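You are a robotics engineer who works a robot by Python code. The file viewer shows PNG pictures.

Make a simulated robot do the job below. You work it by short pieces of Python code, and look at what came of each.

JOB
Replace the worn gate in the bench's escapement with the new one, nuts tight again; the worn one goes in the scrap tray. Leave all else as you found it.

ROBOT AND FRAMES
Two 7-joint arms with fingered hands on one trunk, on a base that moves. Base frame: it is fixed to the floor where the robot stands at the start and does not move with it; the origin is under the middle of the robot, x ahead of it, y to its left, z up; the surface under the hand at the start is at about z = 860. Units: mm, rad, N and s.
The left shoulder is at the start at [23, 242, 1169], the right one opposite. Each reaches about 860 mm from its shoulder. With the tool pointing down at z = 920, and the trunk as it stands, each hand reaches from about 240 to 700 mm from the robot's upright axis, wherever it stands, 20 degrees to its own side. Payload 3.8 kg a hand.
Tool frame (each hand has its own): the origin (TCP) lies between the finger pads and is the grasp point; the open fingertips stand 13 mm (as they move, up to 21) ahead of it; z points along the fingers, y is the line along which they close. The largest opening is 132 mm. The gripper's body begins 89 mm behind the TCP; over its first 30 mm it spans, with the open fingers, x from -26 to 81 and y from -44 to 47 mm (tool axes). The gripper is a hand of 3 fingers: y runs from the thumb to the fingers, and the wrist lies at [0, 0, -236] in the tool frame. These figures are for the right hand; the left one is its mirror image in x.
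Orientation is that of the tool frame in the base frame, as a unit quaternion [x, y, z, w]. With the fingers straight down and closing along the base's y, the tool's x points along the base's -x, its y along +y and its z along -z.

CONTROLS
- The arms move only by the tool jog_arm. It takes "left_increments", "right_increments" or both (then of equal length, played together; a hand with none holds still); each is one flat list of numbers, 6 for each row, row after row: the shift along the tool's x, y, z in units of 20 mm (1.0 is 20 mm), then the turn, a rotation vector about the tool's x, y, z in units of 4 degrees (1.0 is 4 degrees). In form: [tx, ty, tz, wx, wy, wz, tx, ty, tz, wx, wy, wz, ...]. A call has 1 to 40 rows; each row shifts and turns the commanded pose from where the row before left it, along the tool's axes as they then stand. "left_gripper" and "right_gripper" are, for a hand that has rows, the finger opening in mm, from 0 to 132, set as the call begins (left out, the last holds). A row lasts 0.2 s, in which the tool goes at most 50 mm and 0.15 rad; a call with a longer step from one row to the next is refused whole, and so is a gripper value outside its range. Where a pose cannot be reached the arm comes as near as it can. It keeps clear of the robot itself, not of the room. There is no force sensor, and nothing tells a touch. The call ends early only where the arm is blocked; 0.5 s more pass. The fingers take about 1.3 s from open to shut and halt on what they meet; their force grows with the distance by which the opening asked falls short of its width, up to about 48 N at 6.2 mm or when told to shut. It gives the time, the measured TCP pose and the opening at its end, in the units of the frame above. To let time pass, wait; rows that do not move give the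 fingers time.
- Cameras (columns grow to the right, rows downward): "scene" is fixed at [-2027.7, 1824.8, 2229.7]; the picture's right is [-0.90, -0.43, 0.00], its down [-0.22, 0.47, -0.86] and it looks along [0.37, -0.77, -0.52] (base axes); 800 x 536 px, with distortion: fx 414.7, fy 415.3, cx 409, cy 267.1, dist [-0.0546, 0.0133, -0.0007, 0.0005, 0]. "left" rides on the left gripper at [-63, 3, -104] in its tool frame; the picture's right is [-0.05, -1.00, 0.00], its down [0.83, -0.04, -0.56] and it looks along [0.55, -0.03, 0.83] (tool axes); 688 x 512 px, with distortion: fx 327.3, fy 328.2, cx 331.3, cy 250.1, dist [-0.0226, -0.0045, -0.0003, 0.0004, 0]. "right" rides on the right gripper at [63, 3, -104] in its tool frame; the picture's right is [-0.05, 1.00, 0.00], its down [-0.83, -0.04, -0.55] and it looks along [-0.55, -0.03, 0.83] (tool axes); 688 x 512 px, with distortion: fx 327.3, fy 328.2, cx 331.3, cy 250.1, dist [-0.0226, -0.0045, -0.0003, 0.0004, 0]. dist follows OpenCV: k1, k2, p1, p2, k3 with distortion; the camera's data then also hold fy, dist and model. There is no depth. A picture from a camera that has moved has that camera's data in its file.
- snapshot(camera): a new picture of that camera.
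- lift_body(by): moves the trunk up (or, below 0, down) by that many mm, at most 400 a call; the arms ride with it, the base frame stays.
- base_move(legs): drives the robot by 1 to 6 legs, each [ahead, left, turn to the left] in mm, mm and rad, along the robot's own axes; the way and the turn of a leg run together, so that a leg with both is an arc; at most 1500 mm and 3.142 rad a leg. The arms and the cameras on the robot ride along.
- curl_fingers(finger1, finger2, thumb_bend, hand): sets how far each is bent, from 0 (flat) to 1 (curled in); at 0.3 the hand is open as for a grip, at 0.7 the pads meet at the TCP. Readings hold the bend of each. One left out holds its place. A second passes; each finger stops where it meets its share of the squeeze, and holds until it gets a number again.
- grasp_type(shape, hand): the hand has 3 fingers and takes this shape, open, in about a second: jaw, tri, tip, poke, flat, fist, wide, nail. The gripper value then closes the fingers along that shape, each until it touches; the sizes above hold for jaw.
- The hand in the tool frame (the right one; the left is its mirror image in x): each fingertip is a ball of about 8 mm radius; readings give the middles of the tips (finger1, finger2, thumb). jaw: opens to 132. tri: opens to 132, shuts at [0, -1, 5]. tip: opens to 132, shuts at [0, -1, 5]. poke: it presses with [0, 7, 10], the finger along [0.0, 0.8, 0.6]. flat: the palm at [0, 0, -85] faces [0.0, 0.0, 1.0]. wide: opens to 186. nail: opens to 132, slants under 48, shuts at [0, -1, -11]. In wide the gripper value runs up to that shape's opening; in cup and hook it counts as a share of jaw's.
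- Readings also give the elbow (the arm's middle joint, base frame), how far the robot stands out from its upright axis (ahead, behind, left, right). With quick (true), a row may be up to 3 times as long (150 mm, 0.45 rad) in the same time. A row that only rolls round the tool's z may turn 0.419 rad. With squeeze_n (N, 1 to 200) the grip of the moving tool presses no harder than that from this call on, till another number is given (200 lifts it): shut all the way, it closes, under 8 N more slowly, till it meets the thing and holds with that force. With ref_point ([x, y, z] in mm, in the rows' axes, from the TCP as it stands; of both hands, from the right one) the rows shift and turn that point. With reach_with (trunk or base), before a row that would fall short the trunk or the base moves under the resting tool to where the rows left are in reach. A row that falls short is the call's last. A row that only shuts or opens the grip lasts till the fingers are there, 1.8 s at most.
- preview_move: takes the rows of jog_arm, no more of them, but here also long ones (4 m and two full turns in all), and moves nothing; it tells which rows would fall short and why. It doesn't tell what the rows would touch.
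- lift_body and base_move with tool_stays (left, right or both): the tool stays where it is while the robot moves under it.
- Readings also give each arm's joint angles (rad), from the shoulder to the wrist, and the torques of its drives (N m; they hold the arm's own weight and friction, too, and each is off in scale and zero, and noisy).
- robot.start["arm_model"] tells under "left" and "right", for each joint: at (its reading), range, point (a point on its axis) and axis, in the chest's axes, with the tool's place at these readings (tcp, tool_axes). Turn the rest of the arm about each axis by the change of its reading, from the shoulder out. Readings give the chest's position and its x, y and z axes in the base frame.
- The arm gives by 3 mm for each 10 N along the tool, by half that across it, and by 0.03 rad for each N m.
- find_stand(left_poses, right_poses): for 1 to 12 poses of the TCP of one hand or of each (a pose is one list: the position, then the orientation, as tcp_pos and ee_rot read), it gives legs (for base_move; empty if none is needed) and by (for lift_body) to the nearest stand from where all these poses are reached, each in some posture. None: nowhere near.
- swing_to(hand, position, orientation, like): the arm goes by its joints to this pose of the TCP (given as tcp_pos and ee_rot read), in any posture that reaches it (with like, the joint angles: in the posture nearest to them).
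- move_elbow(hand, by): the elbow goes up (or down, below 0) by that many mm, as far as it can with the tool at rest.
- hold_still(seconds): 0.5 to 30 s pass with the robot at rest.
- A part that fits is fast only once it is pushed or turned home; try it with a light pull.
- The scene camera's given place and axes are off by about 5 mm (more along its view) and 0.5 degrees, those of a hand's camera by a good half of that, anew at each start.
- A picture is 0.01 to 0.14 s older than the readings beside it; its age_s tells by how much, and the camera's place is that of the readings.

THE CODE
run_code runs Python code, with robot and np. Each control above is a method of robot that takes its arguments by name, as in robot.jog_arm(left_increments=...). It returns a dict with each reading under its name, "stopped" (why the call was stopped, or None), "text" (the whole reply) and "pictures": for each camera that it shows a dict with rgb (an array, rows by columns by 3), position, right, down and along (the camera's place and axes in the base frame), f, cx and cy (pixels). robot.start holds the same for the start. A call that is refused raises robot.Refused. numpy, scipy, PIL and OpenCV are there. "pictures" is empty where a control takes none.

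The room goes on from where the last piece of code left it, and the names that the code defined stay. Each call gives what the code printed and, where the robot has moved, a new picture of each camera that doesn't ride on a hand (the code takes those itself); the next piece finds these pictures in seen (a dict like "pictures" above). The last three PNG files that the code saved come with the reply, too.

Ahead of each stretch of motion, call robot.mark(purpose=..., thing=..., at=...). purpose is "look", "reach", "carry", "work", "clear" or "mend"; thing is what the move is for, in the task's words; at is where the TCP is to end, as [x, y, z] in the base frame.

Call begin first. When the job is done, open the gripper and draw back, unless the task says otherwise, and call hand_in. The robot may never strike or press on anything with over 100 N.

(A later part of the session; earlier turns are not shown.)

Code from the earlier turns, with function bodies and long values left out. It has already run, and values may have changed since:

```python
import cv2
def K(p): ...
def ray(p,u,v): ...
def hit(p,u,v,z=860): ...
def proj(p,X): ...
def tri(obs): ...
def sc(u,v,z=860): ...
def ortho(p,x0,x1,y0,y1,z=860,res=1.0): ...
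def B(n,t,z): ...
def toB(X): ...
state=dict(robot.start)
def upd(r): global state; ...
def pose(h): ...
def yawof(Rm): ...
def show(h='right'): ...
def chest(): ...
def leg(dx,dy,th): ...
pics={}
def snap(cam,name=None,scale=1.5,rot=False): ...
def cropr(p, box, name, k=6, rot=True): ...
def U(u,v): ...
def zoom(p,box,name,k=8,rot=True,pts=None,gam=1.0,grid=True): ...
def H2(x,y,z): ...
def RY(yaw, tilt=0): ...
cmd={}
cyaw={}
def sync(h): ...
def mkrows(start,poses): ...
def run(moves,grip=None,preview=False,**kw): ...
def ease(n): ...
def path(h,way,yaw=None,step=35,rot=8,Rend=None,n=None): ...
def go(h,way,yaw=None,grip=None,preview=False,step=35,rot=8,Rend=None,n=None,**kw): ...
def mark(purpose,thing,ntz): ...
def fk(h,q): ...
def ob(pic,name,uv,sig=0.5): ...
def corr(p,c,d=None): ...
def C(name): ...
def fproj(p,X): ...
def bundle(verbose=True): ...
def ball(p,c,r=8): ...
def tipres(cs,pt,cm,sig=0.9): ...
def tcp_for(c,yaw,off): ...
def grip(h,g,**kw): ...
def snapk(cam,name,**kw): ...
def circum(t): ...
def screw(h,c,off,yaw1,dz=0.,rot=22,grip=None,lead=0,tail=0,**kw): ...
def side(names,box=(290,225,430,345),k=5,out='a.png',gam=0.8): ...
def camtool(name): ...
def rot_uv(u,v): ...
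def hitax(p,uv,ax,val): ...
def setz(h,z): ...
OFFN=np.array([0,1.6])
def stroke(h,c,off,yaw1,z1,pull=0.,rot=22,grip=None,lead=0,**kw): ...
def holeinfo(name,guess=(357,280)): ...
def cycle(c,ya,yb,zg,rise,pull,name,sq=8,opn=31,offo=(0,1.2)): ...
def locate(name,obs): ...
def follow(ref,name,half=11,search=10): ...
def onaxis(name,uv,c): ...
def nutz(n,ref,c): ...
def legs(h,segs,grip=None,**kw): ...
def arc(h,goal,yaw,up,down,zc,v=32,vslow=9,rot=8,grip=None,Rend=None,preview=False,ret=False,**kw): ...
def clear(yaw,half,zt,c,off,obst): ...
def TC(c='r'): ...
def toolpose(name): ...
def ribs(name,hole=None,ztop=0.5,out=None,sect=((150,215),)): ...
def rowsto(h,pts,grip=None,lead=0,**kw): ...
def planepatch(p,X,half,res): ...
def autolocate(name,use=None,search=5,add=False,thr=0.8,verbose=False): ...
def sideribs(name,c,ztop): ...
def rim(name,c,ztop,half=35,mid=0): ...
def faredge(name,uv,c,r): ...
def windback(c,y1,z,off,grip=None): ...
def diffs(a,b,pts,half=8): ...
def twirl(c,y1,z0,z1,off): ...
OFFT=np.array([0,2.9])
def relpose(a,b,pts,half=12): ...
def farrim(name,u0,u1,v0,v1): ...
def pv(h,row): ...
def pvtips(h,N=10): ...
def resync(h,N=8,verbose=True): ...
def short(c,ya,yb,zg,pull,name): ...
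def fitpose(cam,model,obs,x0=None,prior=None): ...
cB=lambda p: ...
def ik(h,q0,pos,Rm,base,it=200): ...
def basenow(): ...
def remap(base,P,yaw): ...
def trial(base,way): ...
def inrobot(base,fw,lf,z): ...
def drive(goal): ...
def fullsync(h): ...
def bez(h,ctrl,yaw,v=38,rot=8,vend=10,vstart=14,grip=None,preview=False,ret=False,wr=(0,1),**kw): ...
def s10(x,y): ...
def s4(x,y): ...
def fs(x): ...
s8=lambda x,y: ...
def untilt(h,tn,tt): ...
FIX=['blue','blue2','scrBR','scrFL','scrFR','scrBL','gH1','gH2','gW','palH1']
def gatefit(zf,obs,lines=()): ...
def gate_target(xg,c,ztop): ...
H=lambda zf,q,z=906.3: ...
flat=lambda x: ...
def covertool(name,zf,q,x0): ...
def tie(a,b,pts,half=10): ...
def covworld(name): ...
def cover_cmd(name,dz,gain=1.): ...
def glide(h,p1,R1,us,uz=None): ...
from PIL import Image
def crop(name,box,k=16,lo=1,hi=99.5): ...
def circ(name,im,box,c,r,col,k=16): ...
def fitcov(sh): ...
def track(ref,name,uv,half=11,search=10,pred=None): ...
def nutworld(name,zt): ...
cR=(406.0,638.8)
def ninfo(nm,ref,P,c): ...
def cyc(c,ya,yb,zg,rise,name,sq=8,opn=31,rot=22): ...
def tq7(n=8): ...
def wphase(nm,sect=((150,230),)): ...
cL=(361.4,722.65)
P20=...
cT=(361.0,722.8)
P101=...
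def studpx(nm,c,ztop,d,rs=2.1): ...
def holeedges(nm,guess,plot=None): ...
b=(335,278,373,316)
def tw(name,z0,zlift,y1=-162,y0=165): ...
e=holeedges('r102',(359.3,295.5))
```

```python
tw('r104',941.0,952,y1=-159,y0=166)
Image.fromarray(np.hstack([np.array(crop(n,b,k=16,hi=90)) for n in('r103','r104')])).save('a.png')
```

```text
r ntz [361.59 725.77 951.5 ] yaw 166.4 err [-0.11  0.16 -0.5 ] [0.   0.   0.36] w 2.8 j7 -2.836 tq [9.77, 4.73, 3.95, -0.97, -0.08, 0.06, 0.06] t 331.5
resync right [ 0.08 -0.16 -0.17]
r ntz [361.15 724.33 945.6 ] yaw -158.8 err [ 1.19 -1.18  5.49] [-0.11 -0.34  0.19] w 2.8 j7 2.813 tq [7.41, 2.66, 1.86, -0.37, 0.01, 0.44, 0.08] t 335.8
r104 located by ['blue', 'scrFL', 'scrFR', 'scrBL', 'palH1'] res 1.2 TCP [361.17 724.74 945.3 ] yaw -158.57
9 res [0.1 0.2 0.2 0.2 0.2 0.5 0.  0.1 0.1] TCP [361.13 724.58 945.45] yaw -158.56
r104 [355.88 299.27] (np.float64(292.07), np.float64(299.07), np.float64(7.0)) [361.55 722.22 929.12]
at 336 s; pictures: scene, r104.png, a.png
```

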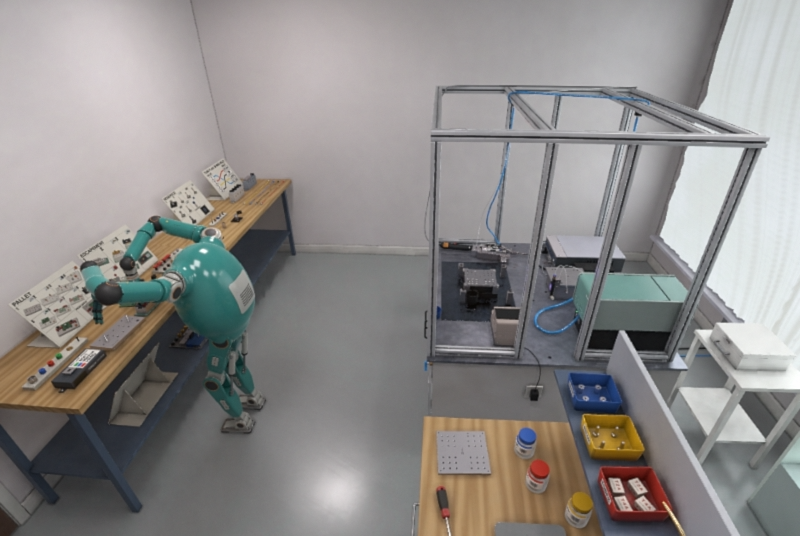

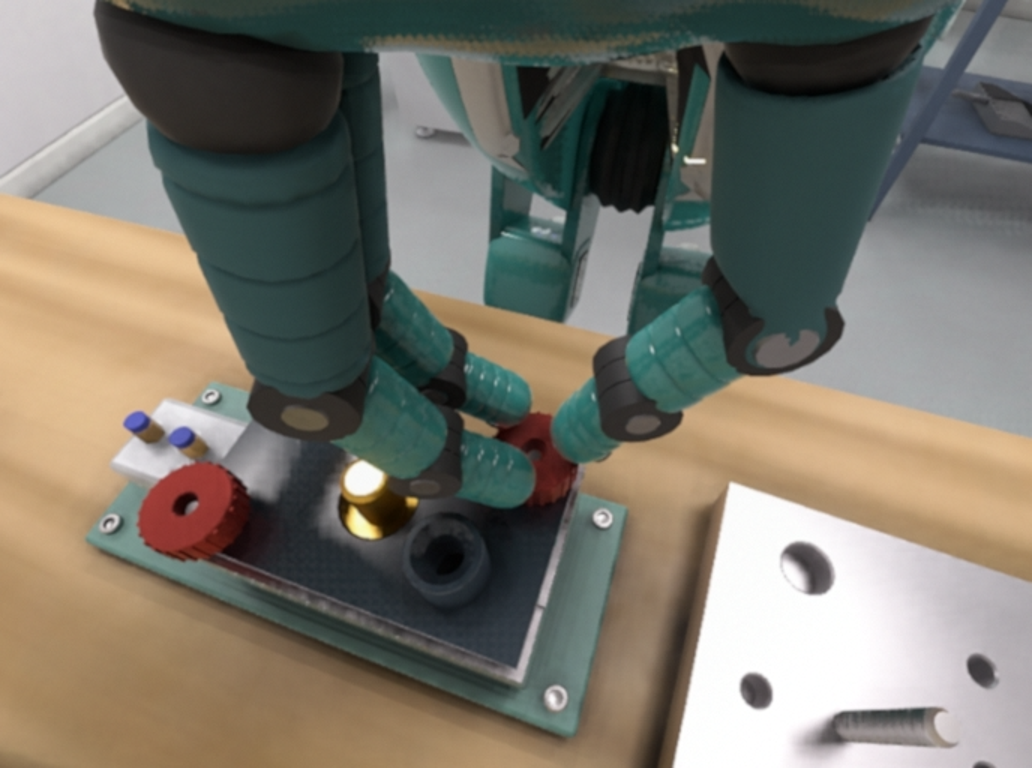

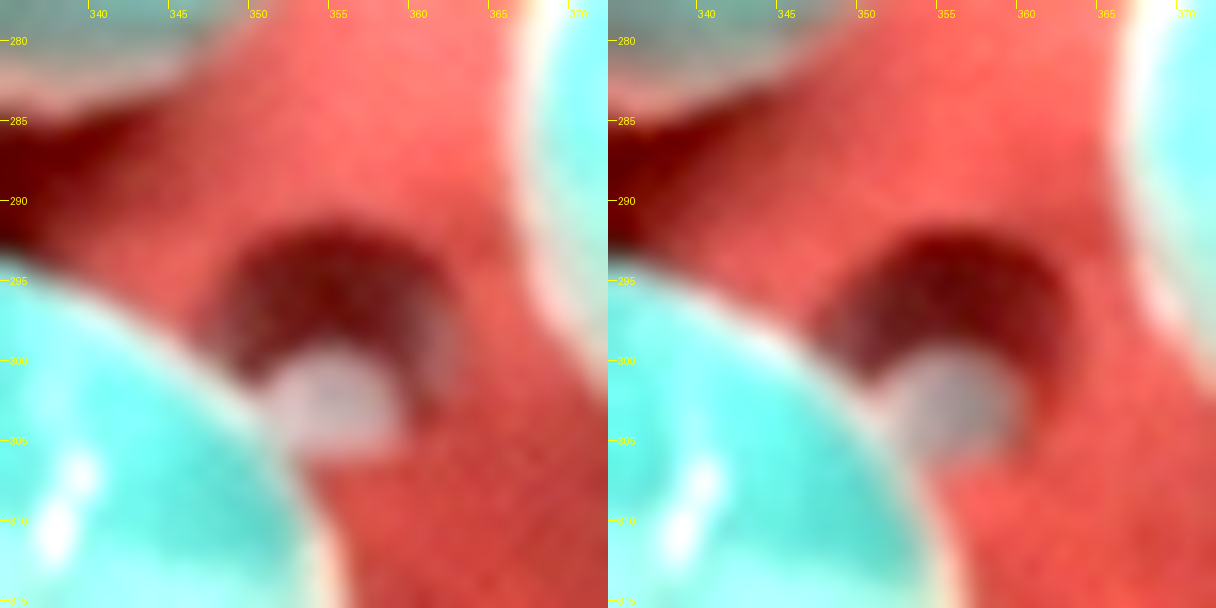

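```python
tw('r105',940.0,951,y1=-70,y0=166)
Image.fromarray(np.hstack([np.array(crop(n,b,k=16,hi=90)) for n in('r104','r105')])).save('a.png')
```

```text
r ntz [361.26 726.32 951.2 ] yaw 166.2 err [-0.44  0.71  0.2 ] [ 0.08 -0.14  0.25] w 3.0 j7 -2.838 tq [9.82, 5.39, 4.21, -0.23, -0.1, -0.04, 0.0] t 339.8
resync right [ 0.14 -0.03 -0.67]
r ntz [358.54 723.08 943.8 ] yaw -69.7 err [0.26 1.27 4.45] [ 0.56 -0.57  0.32] w 3.4 j7 1.292 tq [6.59, 4.95, 0.43, 0.66, 0.54, -1.12, 0.15] t 343.2
r105 located by ['blue', 'blue2', 'scrFL', 'scrFR', 'scrBL', 'palH1'] res 1.2 TCP [359.39 725.38 945.02] yaw -69.38
r105 [359.25 292.74] (np.float64(285.14), np.float64(292.14), np.float64(7.0)) [361.39 722.65 929.34]
at 343 s; pictures: scene, r105.png, a.png
```

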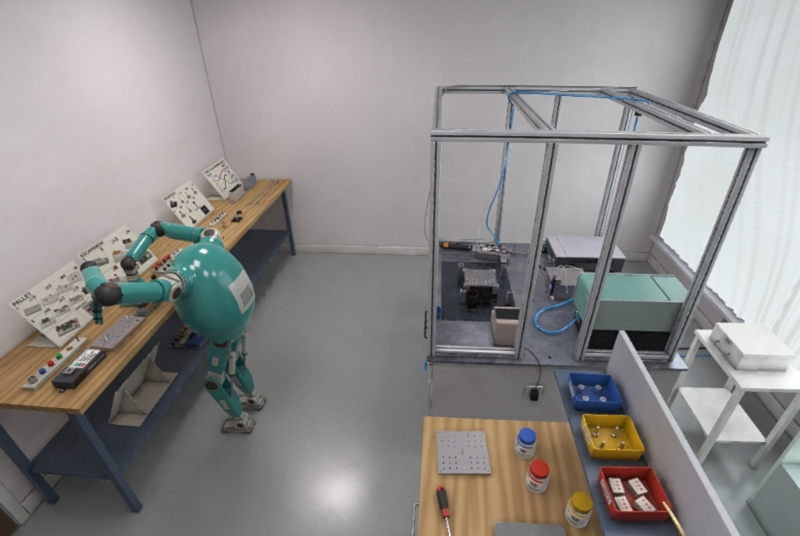

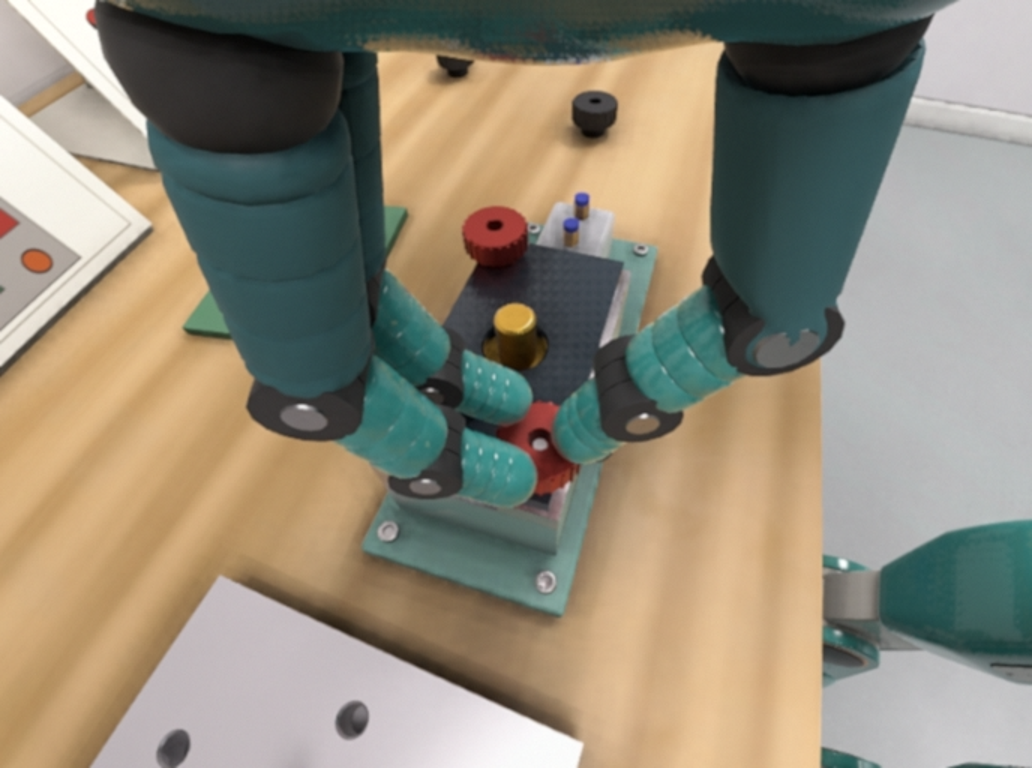

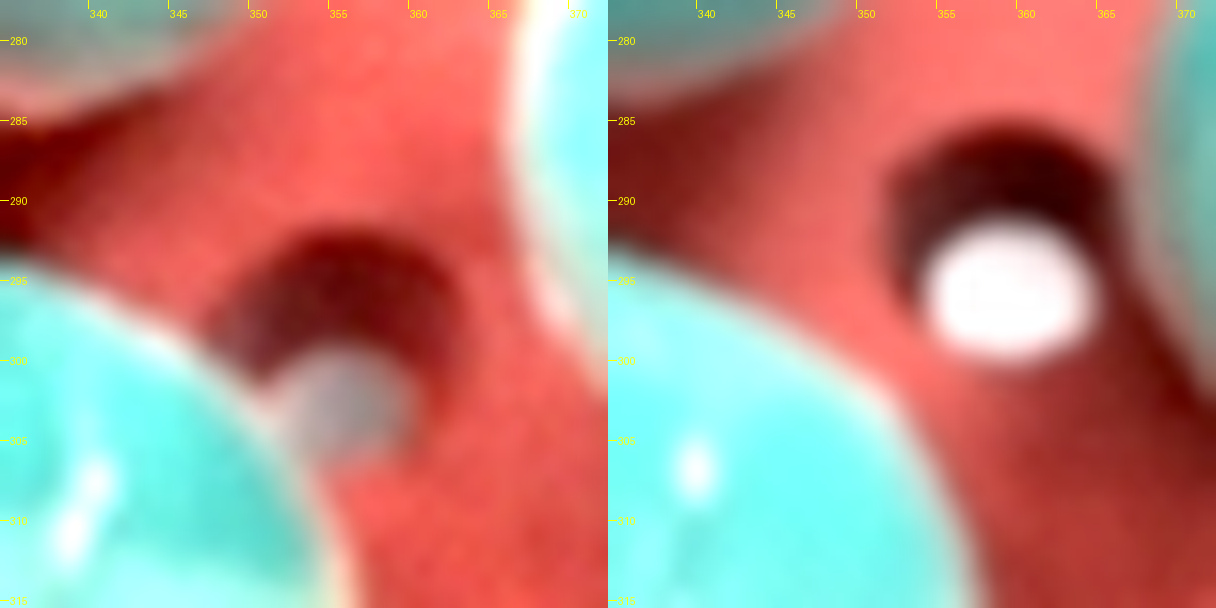

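```python
mark('reach','thumb nut',tcp_for((*cL,929.3),33,(0,1.2)))
y0=cyaw['right']
pts=[(tcp_for((*cT,950),y0,OFFT),y0)]*2
rowsto('right',pts+[(tcp_for((*cT,952),y0+20,OFFT),y0+20)],quick=True)
resync('right')
pts=[(tcp_for((*cL,952-4*u*u),y0+20+(33-y0-20)*u,(0,1.2)),y0+20+(33-y0-20)*u) for u in ease(6)]+[(tcp_for((*cL,z),33,(0,1.2)),33) for z in(944,)]
rowsto('right',pts,quick=True,grip=29)
snapk('right','r106'); autolocate('r106',use=FIX,thr=.7); tie('r20','r106',P20,5)
hi=holeinfo('r106',(358,299)); print(hi,onaxis('r106',rot_uv(*hi[:2]),(361.15,723.07)),hitax(TC(),rot_uv(*hi[:2]),2,toB(toolpose('r106')[0])[2]-928.4),state['right_fingertips'])
```

```text
r ntz [358.45 719.47 952.4 ] yaw -49.6 err [-0.33 -1.46  0.4 ] [ 0.25 -0.04  0.43] w 3.1 j7 0.932 tq [10.04, 5.32, 4.26, -0.67, 0.06, -0.05, -0.04] t 344.3
resync right [-0.18 -0.4  -0.23]
r ntz [361.74 722.5  943.2 ] yaw 33.3 err [-0.31  0.86 -0.8 ] [0.11 0.01 0.25] w 28.0 j7 -0.517 tq [10.2, 4.97, 4.06, -0.28, -0.07, 0.06, 0.05] t 345.9
r106 located by ['blue', 'scrFL', 'gH2'] res 1.0 TCP [363.2  721.51 944.4 ] yaw 33.48
drop gW 0.07; drop baseC 0.79; 8 res [0.1 0.3 0.3 0.5 0.9 0.2 0.  0.3] TCP [362.25 722.56 944.73] yaw 33.23
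[358.89 301.86  -0.67  61.69] [361.14 723.09 927.98] [ 0.77  1.1  16.33] [[12.0, 21.2, 4.9], [-12.2, 21.3, 4.2], [0.5, -22.7, 4.0]]
at 346 s; pictures: scene, r106.png
```

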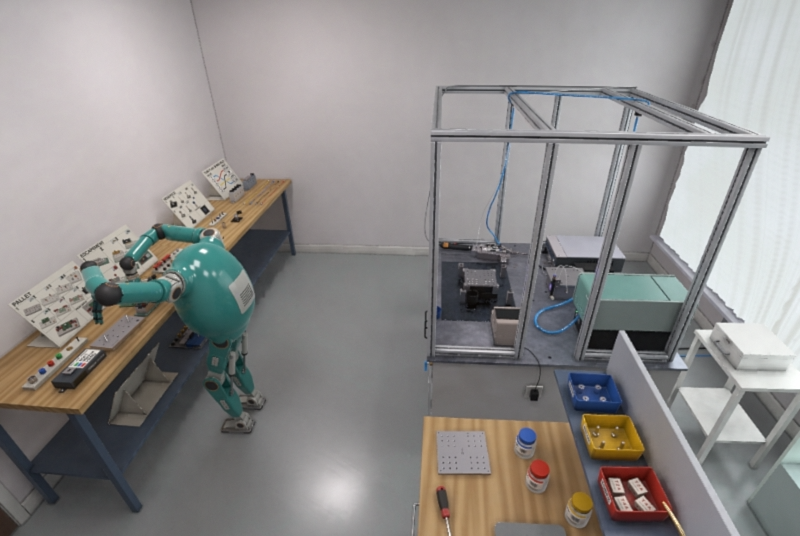

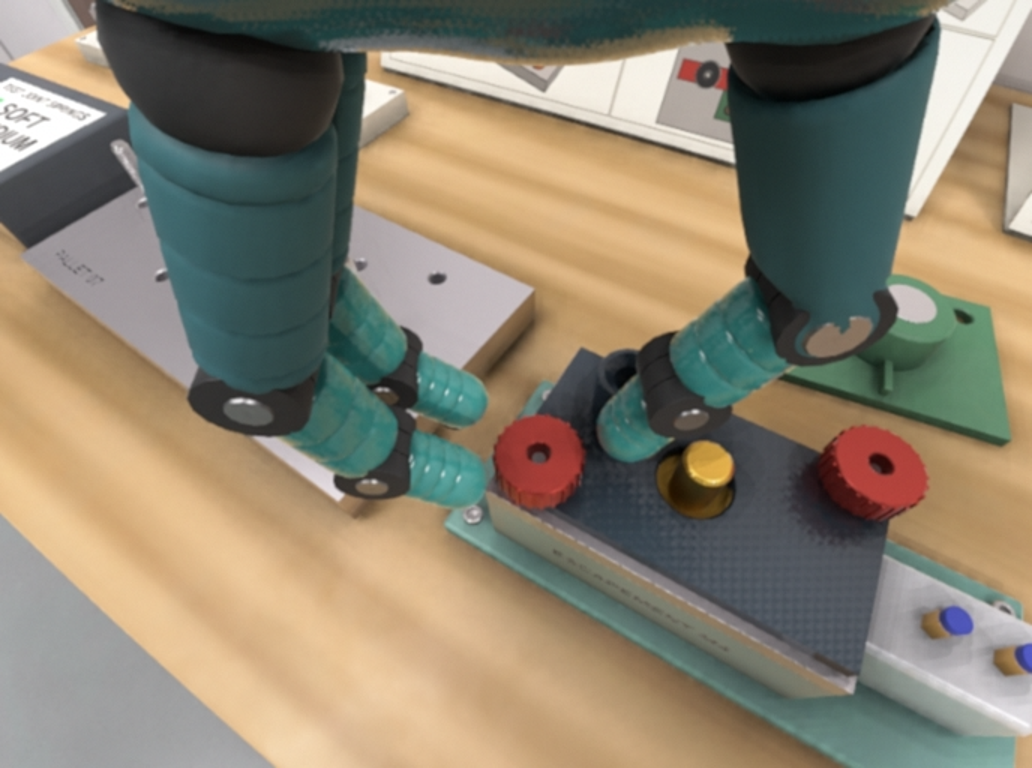

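```python
mark('work','thumb nut',tcp_for((*cL,929.3),-10,OFFN))
p0_,R0_=cmd['right']
glide('right',p0_+R0_.apply([0.5,-0.1,0])+[0,0,-15.2],R0_,[1,1,1],[.45,.85,1])
snapk('right','r107'); print(holeinfo('r107'),wphase('r107'))
grip('right',0,squeeze_n=14)
cc=toB(cmd['right'][0]+cmd['right'][1].apply([0,1.2,0]))[:2]; print(cc)
stroke('right',cc,OFFN,11,cmd['right'][0][2],rot=8,grip=0,squeeze_n=22)
snapk('right','r108'); print(holeinfo('r108'),wphase('r108'),state['right_fingertips'])
side(['r107','r108'],box=(315,245,400,330),k=6)
```

```text
r ntz [361.58 720.96 929.1 ] yaw 33.0 err [-0.11 -0.33  0.3 ] [-0.01  0.11 -0.  ] w 27.8 j7 -0.511 tq [9.57, 5.16, 3.98, -0.18, 0.0, 0.02, -0.05] t 346.8
[357.87 280.89  -0.33  56.96] (np.float64(14.4), np.float64(3.6), np.float64(3.0))
r ntz [361.53 719.7  927.6 ] yaw 33.0 err [-0.16 -1.59 -1.2 ] [-0.01  0.11 -0.  ] w 11.7 j7 -0.511 tq [10.08, 4.27, 4.37, -0.42, -0.16, 0.37, 0.01] t 348.1
[361.04 722.29]
r ntz [359.28 717.13 926.9 ] yaw 10.9 err [-2.06 -3.6  -1.9 ] [-0.11  0.01 -0.06] w 9.7 j7 -0.12 tq [11.4, 5.84, 5.05, -3.21, -1.26, 1.13, -0.16] t 349.2
[353.74 274.26   0.05  66.48] (np.float64(12.1), np.float64(13.8), np.float64(1.6)) [[12.3, 3.9, 1.5], [-11.9, 13.6, 5.1], [0.3, -12.1, 3.1]]
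at 349 s; pictures: scene, r108.png, t.png, a.png
```

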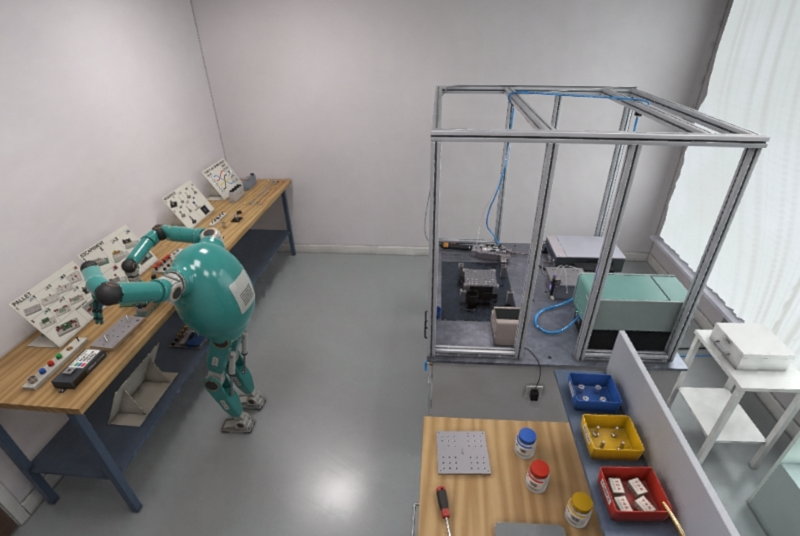

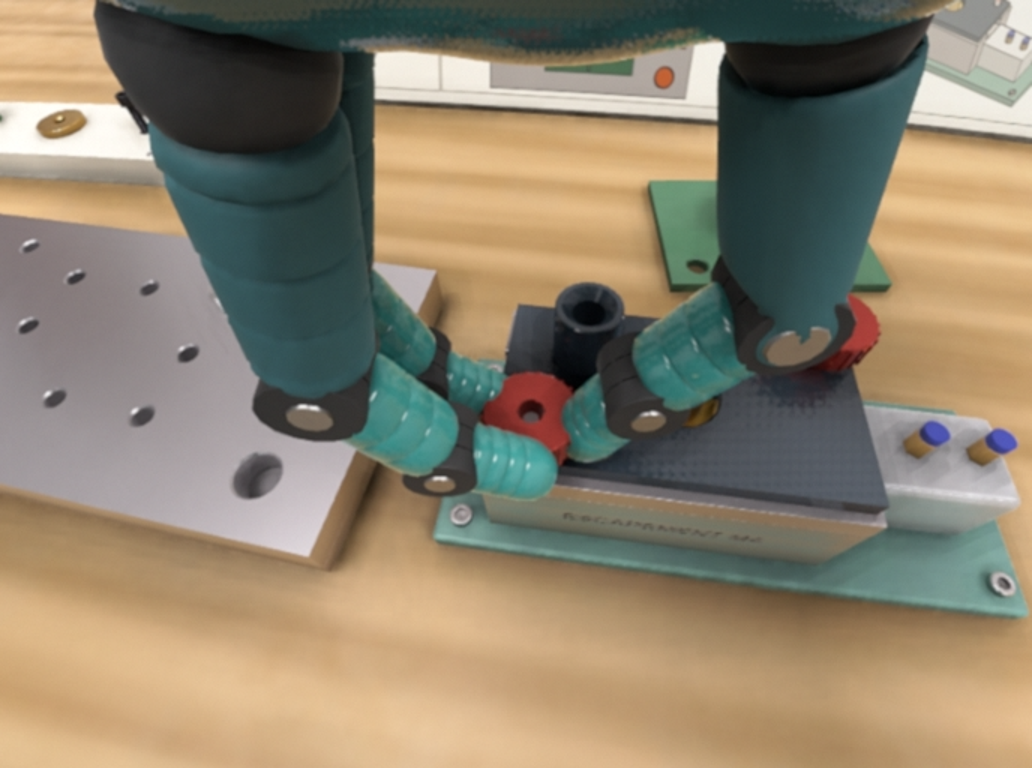

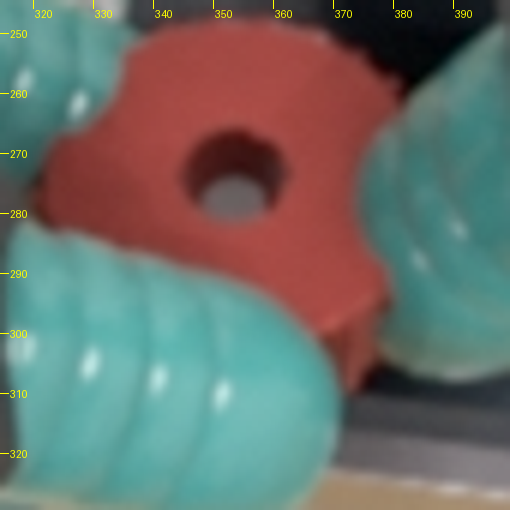

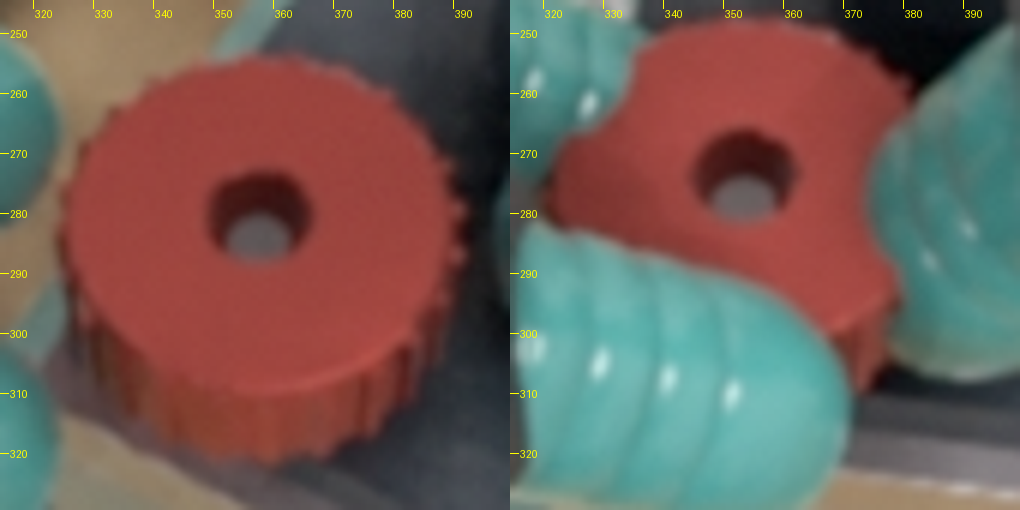

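```python
mark('mend','thumb nut',tcp_for((*cL,929.3),30,OFFN))
grip('right',28,squeeze_n=12)
print(state['right_fingertips'])
snapk('right','r109'); hi=holeinfo('r109'); print(hi,wphase('r109'),hitax(TC(),rot_uv(*hi[:2]),2,toB(pose('right')[0])[2]-928.3))
resync('right')
side(['r107','r109'],box=(315,245,400,330),k=6)
```

```text
r ntz [362.44 720.96 926.9 ] yaw 11.0 err [ 1.1   0.23 -1.9 ] [0.12 0.1  0.05] w 33.8 j7 -0.131 tq [9.73, 4.66, 3.91, -0.2, -0.08, 0.07, 0.04] t 350.5
[[11.9, 31.6, 6.1], [-12.3, 23.1, 5.0], [-0.6, -23.5, 3.8]]
[358.88 285.17  -0.23  76.59] (np.float64(10.2), np.float64(0.8), np.float64(2.9)) [ 2.8   1.28 -1.4 ]
resync right [-0.06 -0.3  -0.37]
at 351 s; pictures: scene, r109.png, t.png, a.png
```

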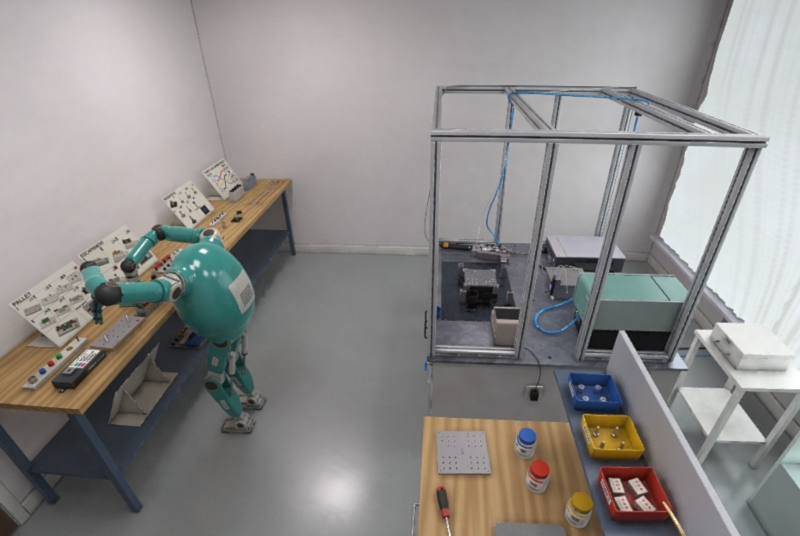

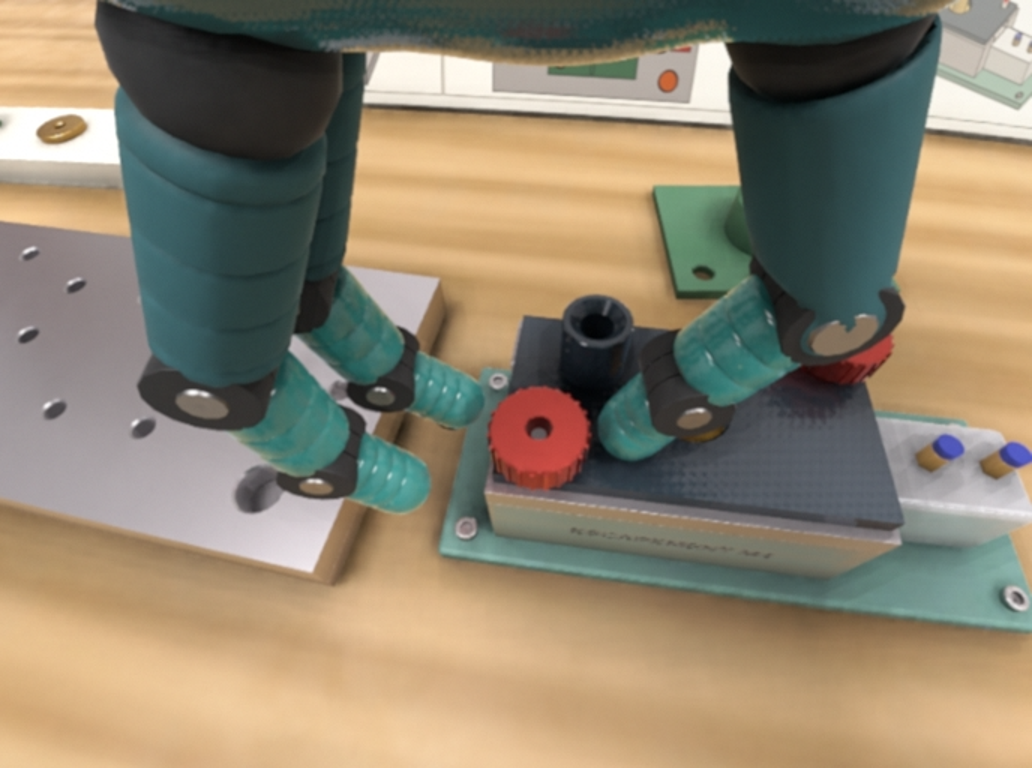

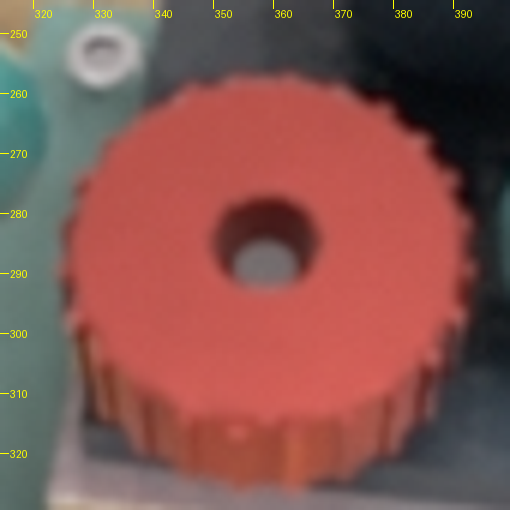

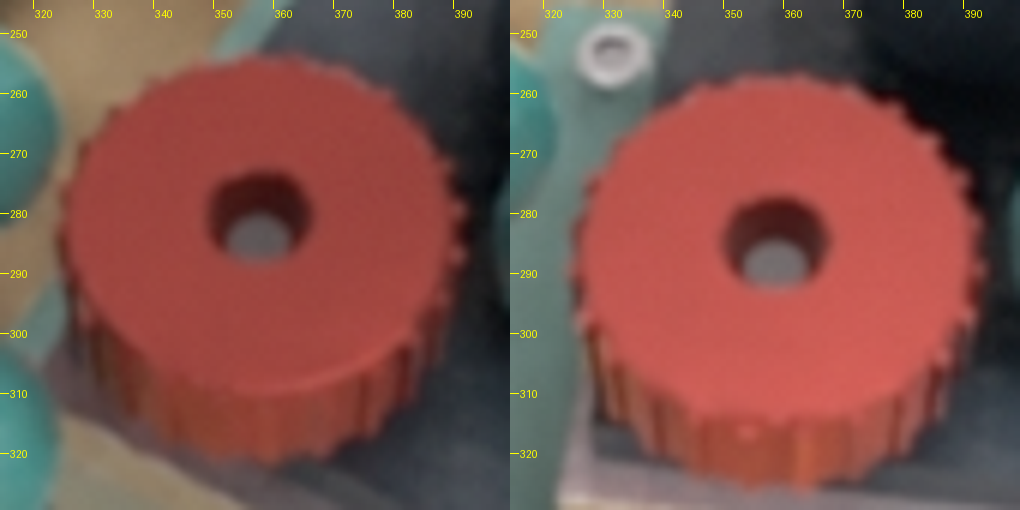

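```python
screw('right',(361.0,722.6),(0.3,1.2),31,dz=setz('right',929.3),rot=8)
snapk('right','r110'); autolocate('r110',use=FIX,thr=.7); tie('r20','r110',P20,5); hi=holeinfo('r110'); print(hi,wphase('r110'),hitax(TC(),rot_uv(*hi[:2]),2,toB(toolpose('r110')[0])[2]-928.2),state['right_fingertips'])
```

```text
r ntz [362.22 722.64 928.4 ] yaw 31.0 err [ 0.35  0.92 -0.9 ] [0.09 0.24 0.05] w 29.8 j7 -0.476 tq [10.24, 5.39, 3.98, -0.59, 0.04, -0.01, 0.06] t 351.6
r110 located by ['blue', 'gH2', 'gW'] res 0.4 TCP [361.36 721.94 929.39] yaw 31.67
drop gW 0.41; drop poster 0.39; drop palF 0.37; 7 res [0.  0.1 0.1 1.  0.5 0.3 0.3] TCP [361.75 722.74 928.94] yaw 31.04
[359.54 281.2   -0.13  57.67] (np.float64(0.6), np.float64(0.4), np.float64(2.3)) [-0.12  0.86  0.74] [[12.3, 21.6, 4.8], [-11.7, 22.0, 5.1], [-0.6, -23.5, 3.8]]
at 352 s; pictures: scene, r110.png
```

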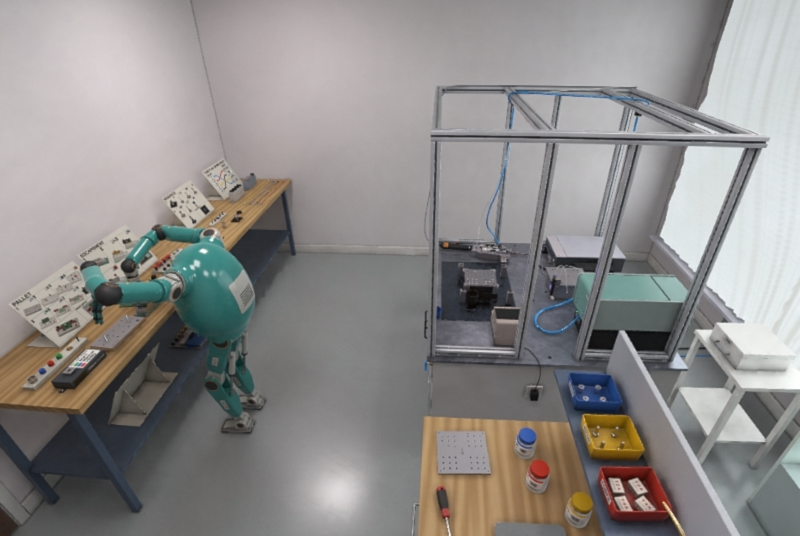

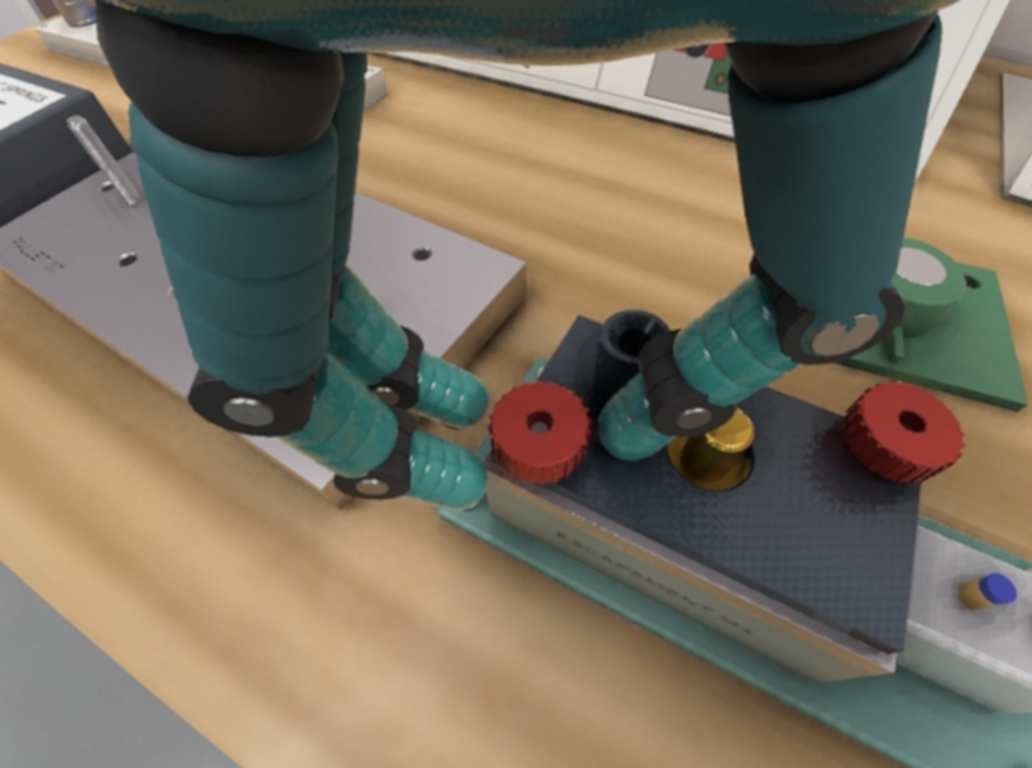

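```python
mark('work','thumb nut',tcp_for((*cL,929.3),-30,OFFN))
grip('right',0,squeeze_n=8)
print(state['right_fingertips'])
cc=toB(cmd['right'][0]+cmd['right'][1].apply([-0.1,0.9,0]))[:2]; print(cc)
stroke('right',cc,(0.6,1.3),9,929.5,rot=8,grip=0,squeeze_n=12)
snapk('right','r111'); print(holeinfo('r111'),wphase('r111'),state['right_fingertips'])
side(['r110','r111'],box=(315,245,400,330),k=6)
```

```text
r ntz [362.13 722.68 928.6 ] yaw 31.0 err [ 0.25  0.95 -0.7 ] [0.09 0.24 0.05] w 14.0 j7 -0.476 tq [9.6, 4.7, 3.62, -0.69, -0.18, 0.1, 0.06] t 352.7
[[11.5, 13.8, 6.6], [-12.4, 14.6, 4.9], [0.6, -15.7, 3.0]]
[361.5  722.55]
r ntz [362.66 721.83 929.1 ] yaw 9.4 err [ 0.37  0.47 -0.4 ] [0.02 0.23 0.38] w 11.6 j7 -0.101 tq [10.98, 5.75, 5.06, -1.81, -0.36, 0.07, 0.16] t 353.8
[358.31 282.83  -0.39  63.11] (np.float64(3.9), np.float64(5.5), np.float64(1.2)) [[11.8, 12.5, 5.0], [-12.4, 10.9, 5.0], [0.9, -13.9, 3.2]]
at 354 s; pictures: scene, r111.png, t.png, a.png
```

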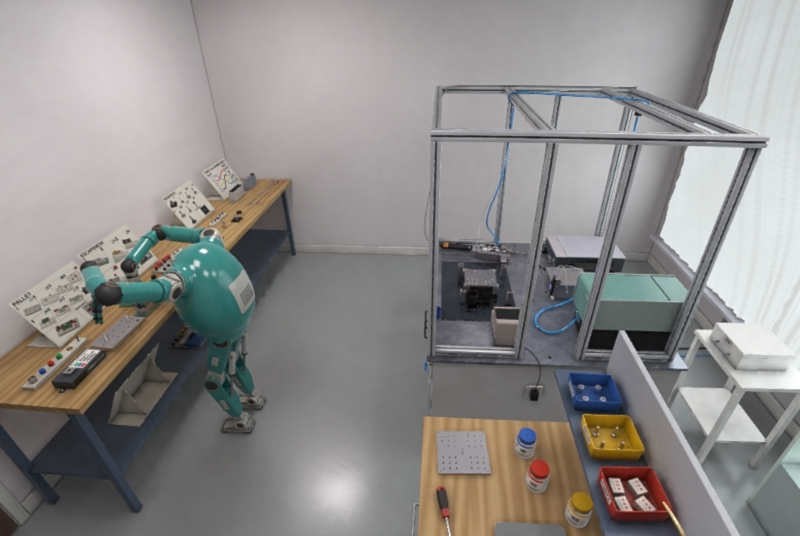

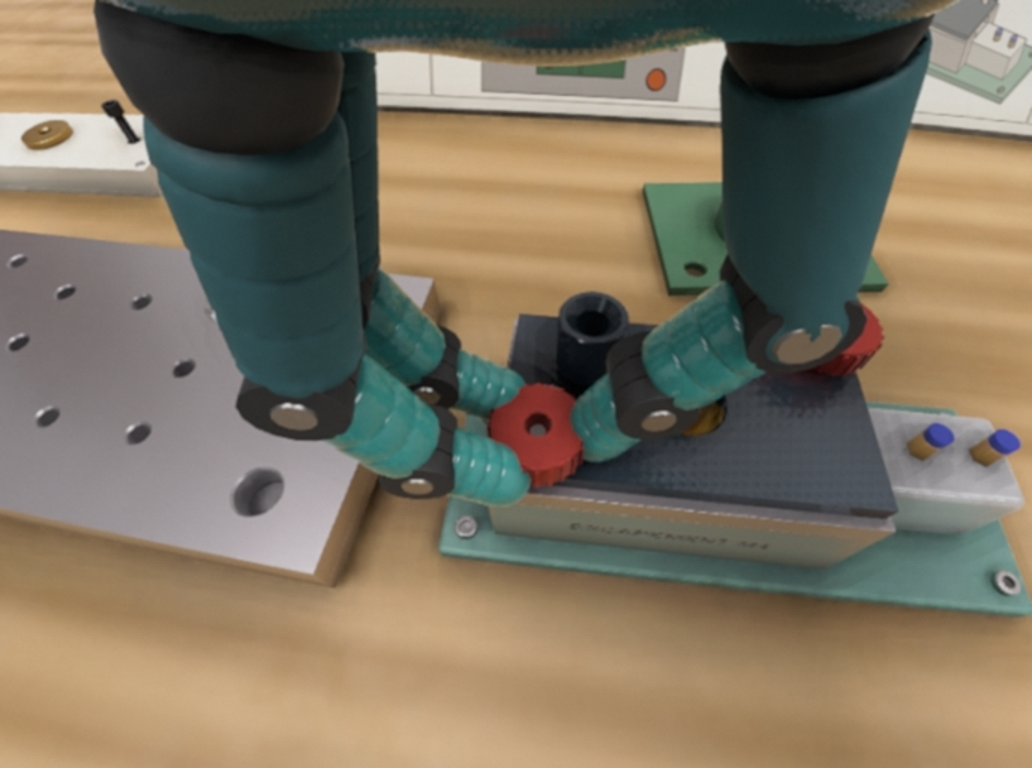

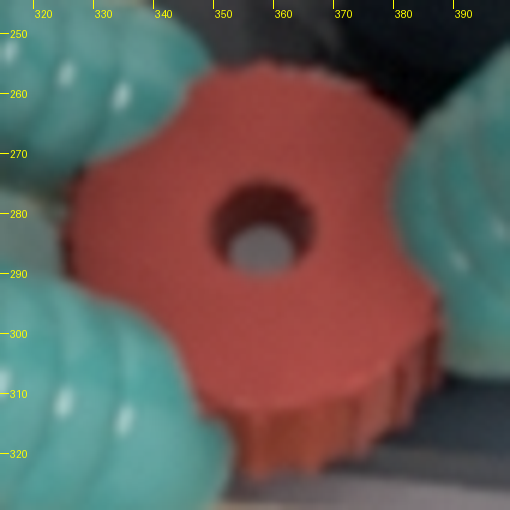

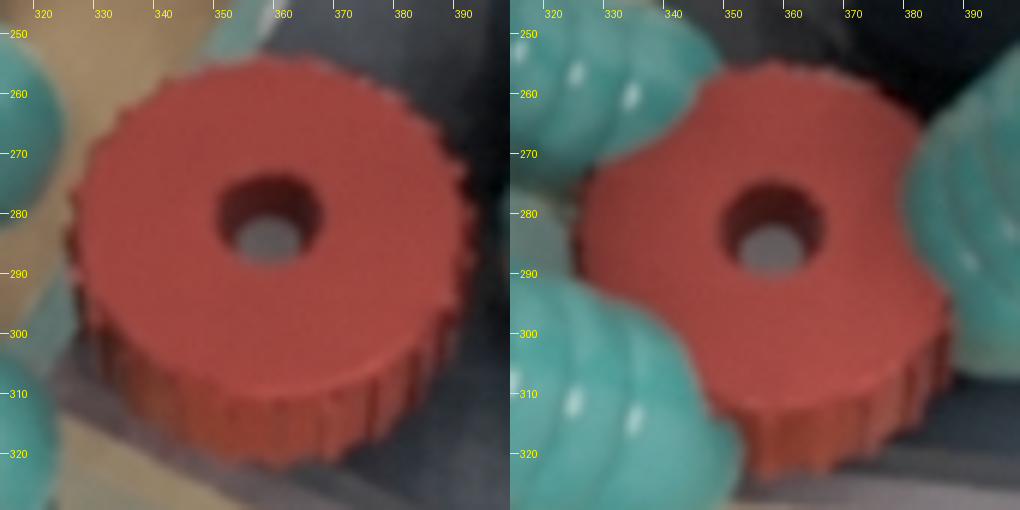

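```python
stroke('right',cc,(0.8,1.3),-13,929.5,rot=8,grip=0,squeeze_n=17)
snapk('right','r112'); print(holeinfo('r112'),wphase('r112'),state['right_fingertips'])
side(['r111','r112'],box=(315,245,400,330),k=6)
```

```text
r ntz [361.62 721.91 928.1 ] yaw -12.6 err [-0.36  0.8  -1.4 ] [0.  0.  0.4] w 11.2 j7 0.284 tq [10.24, 5.83, 4.41, -1.05, -0.19, 0.11, 0.22] t 354.8
[358.06 282.74  -0.43  72.74] (np.float64(1.5), np.float64(0.9), np.float64(2.6)) [[12.2, 11.3, 5.0], [-12.5, 9.6, 3.9], [0.9, -13.9, 3.2]]
at 355 s; pictures: scene, r112.png, t.png, a.png
```

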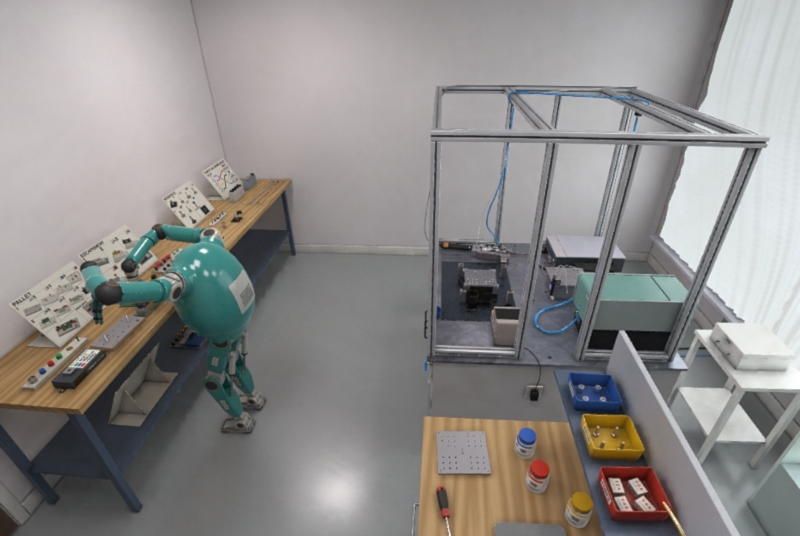

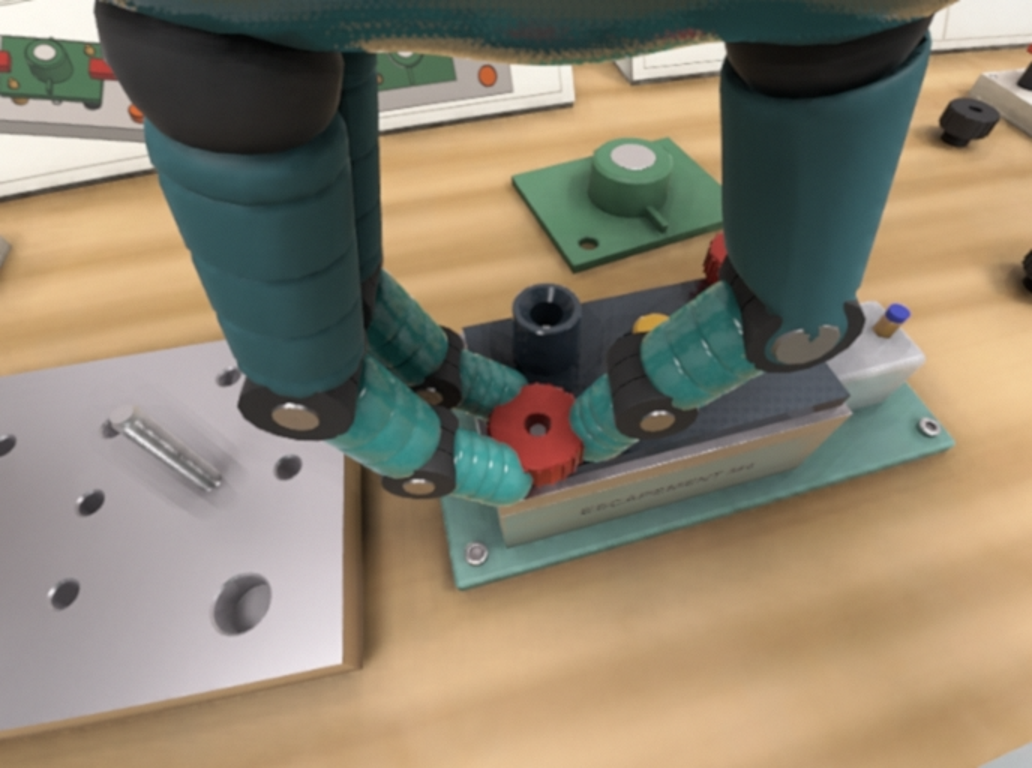

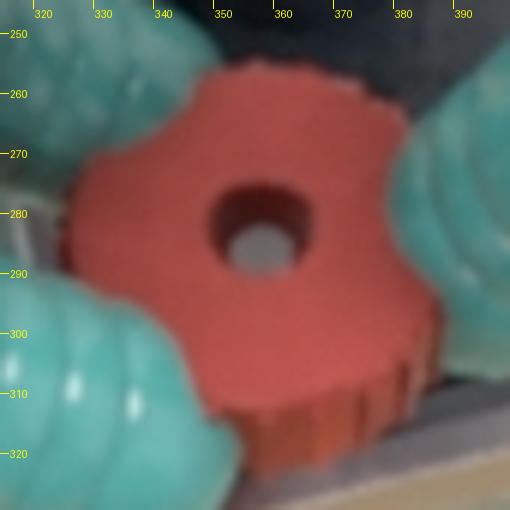

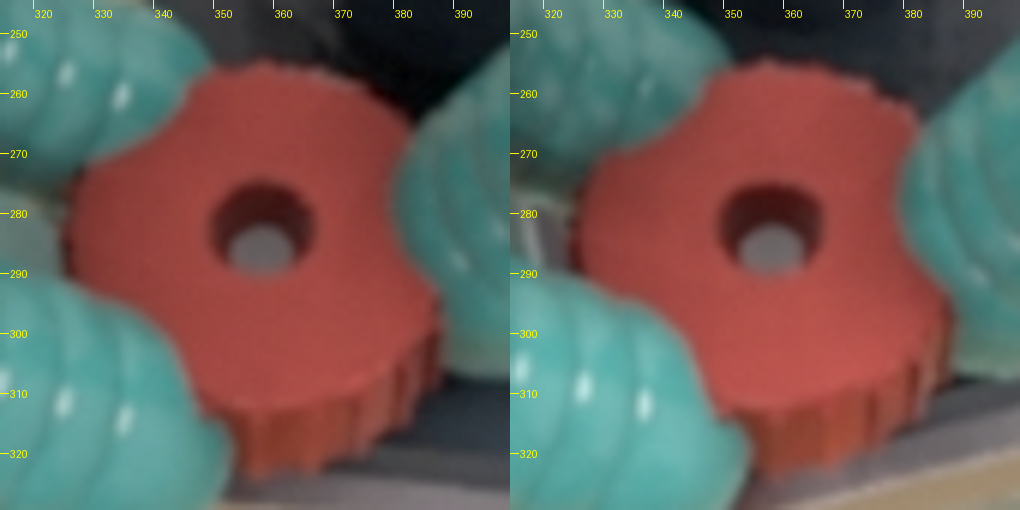

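```python
stroke('right',cc,(0.9,1.3),-35,929.5,rot=8,grip=0,squeeze_n=21)
snapk('right','r113'); print(holeinfo('r113'),wphase('r113'),state['right_fingertips'])
side(['r112','r113'],box=(315,245,400,330),k=6)
```

```text
r ntz [361.57 719.79 928.5 ] yaw -34.6 err [ 0.08 -1.18 -1.  ] [-0.1   0.05  0.36] w 11.7 j7 0.67 tq [11.01, 4.3, 5.16, -1.05, -0.13, 0.39, 0.31] t 355.7
[357.82 283.03  -0.59  73.6 ] (np.float64(0.4), np.float64(10.0), np.float64(3.5)) [[12.2, 11.3, 5.0], [-12.5, 9.6, 3.9], [0.9, -13.9, 3.2]]
at 356 s; pictures: scene, r113.png, t.png, a.png
```

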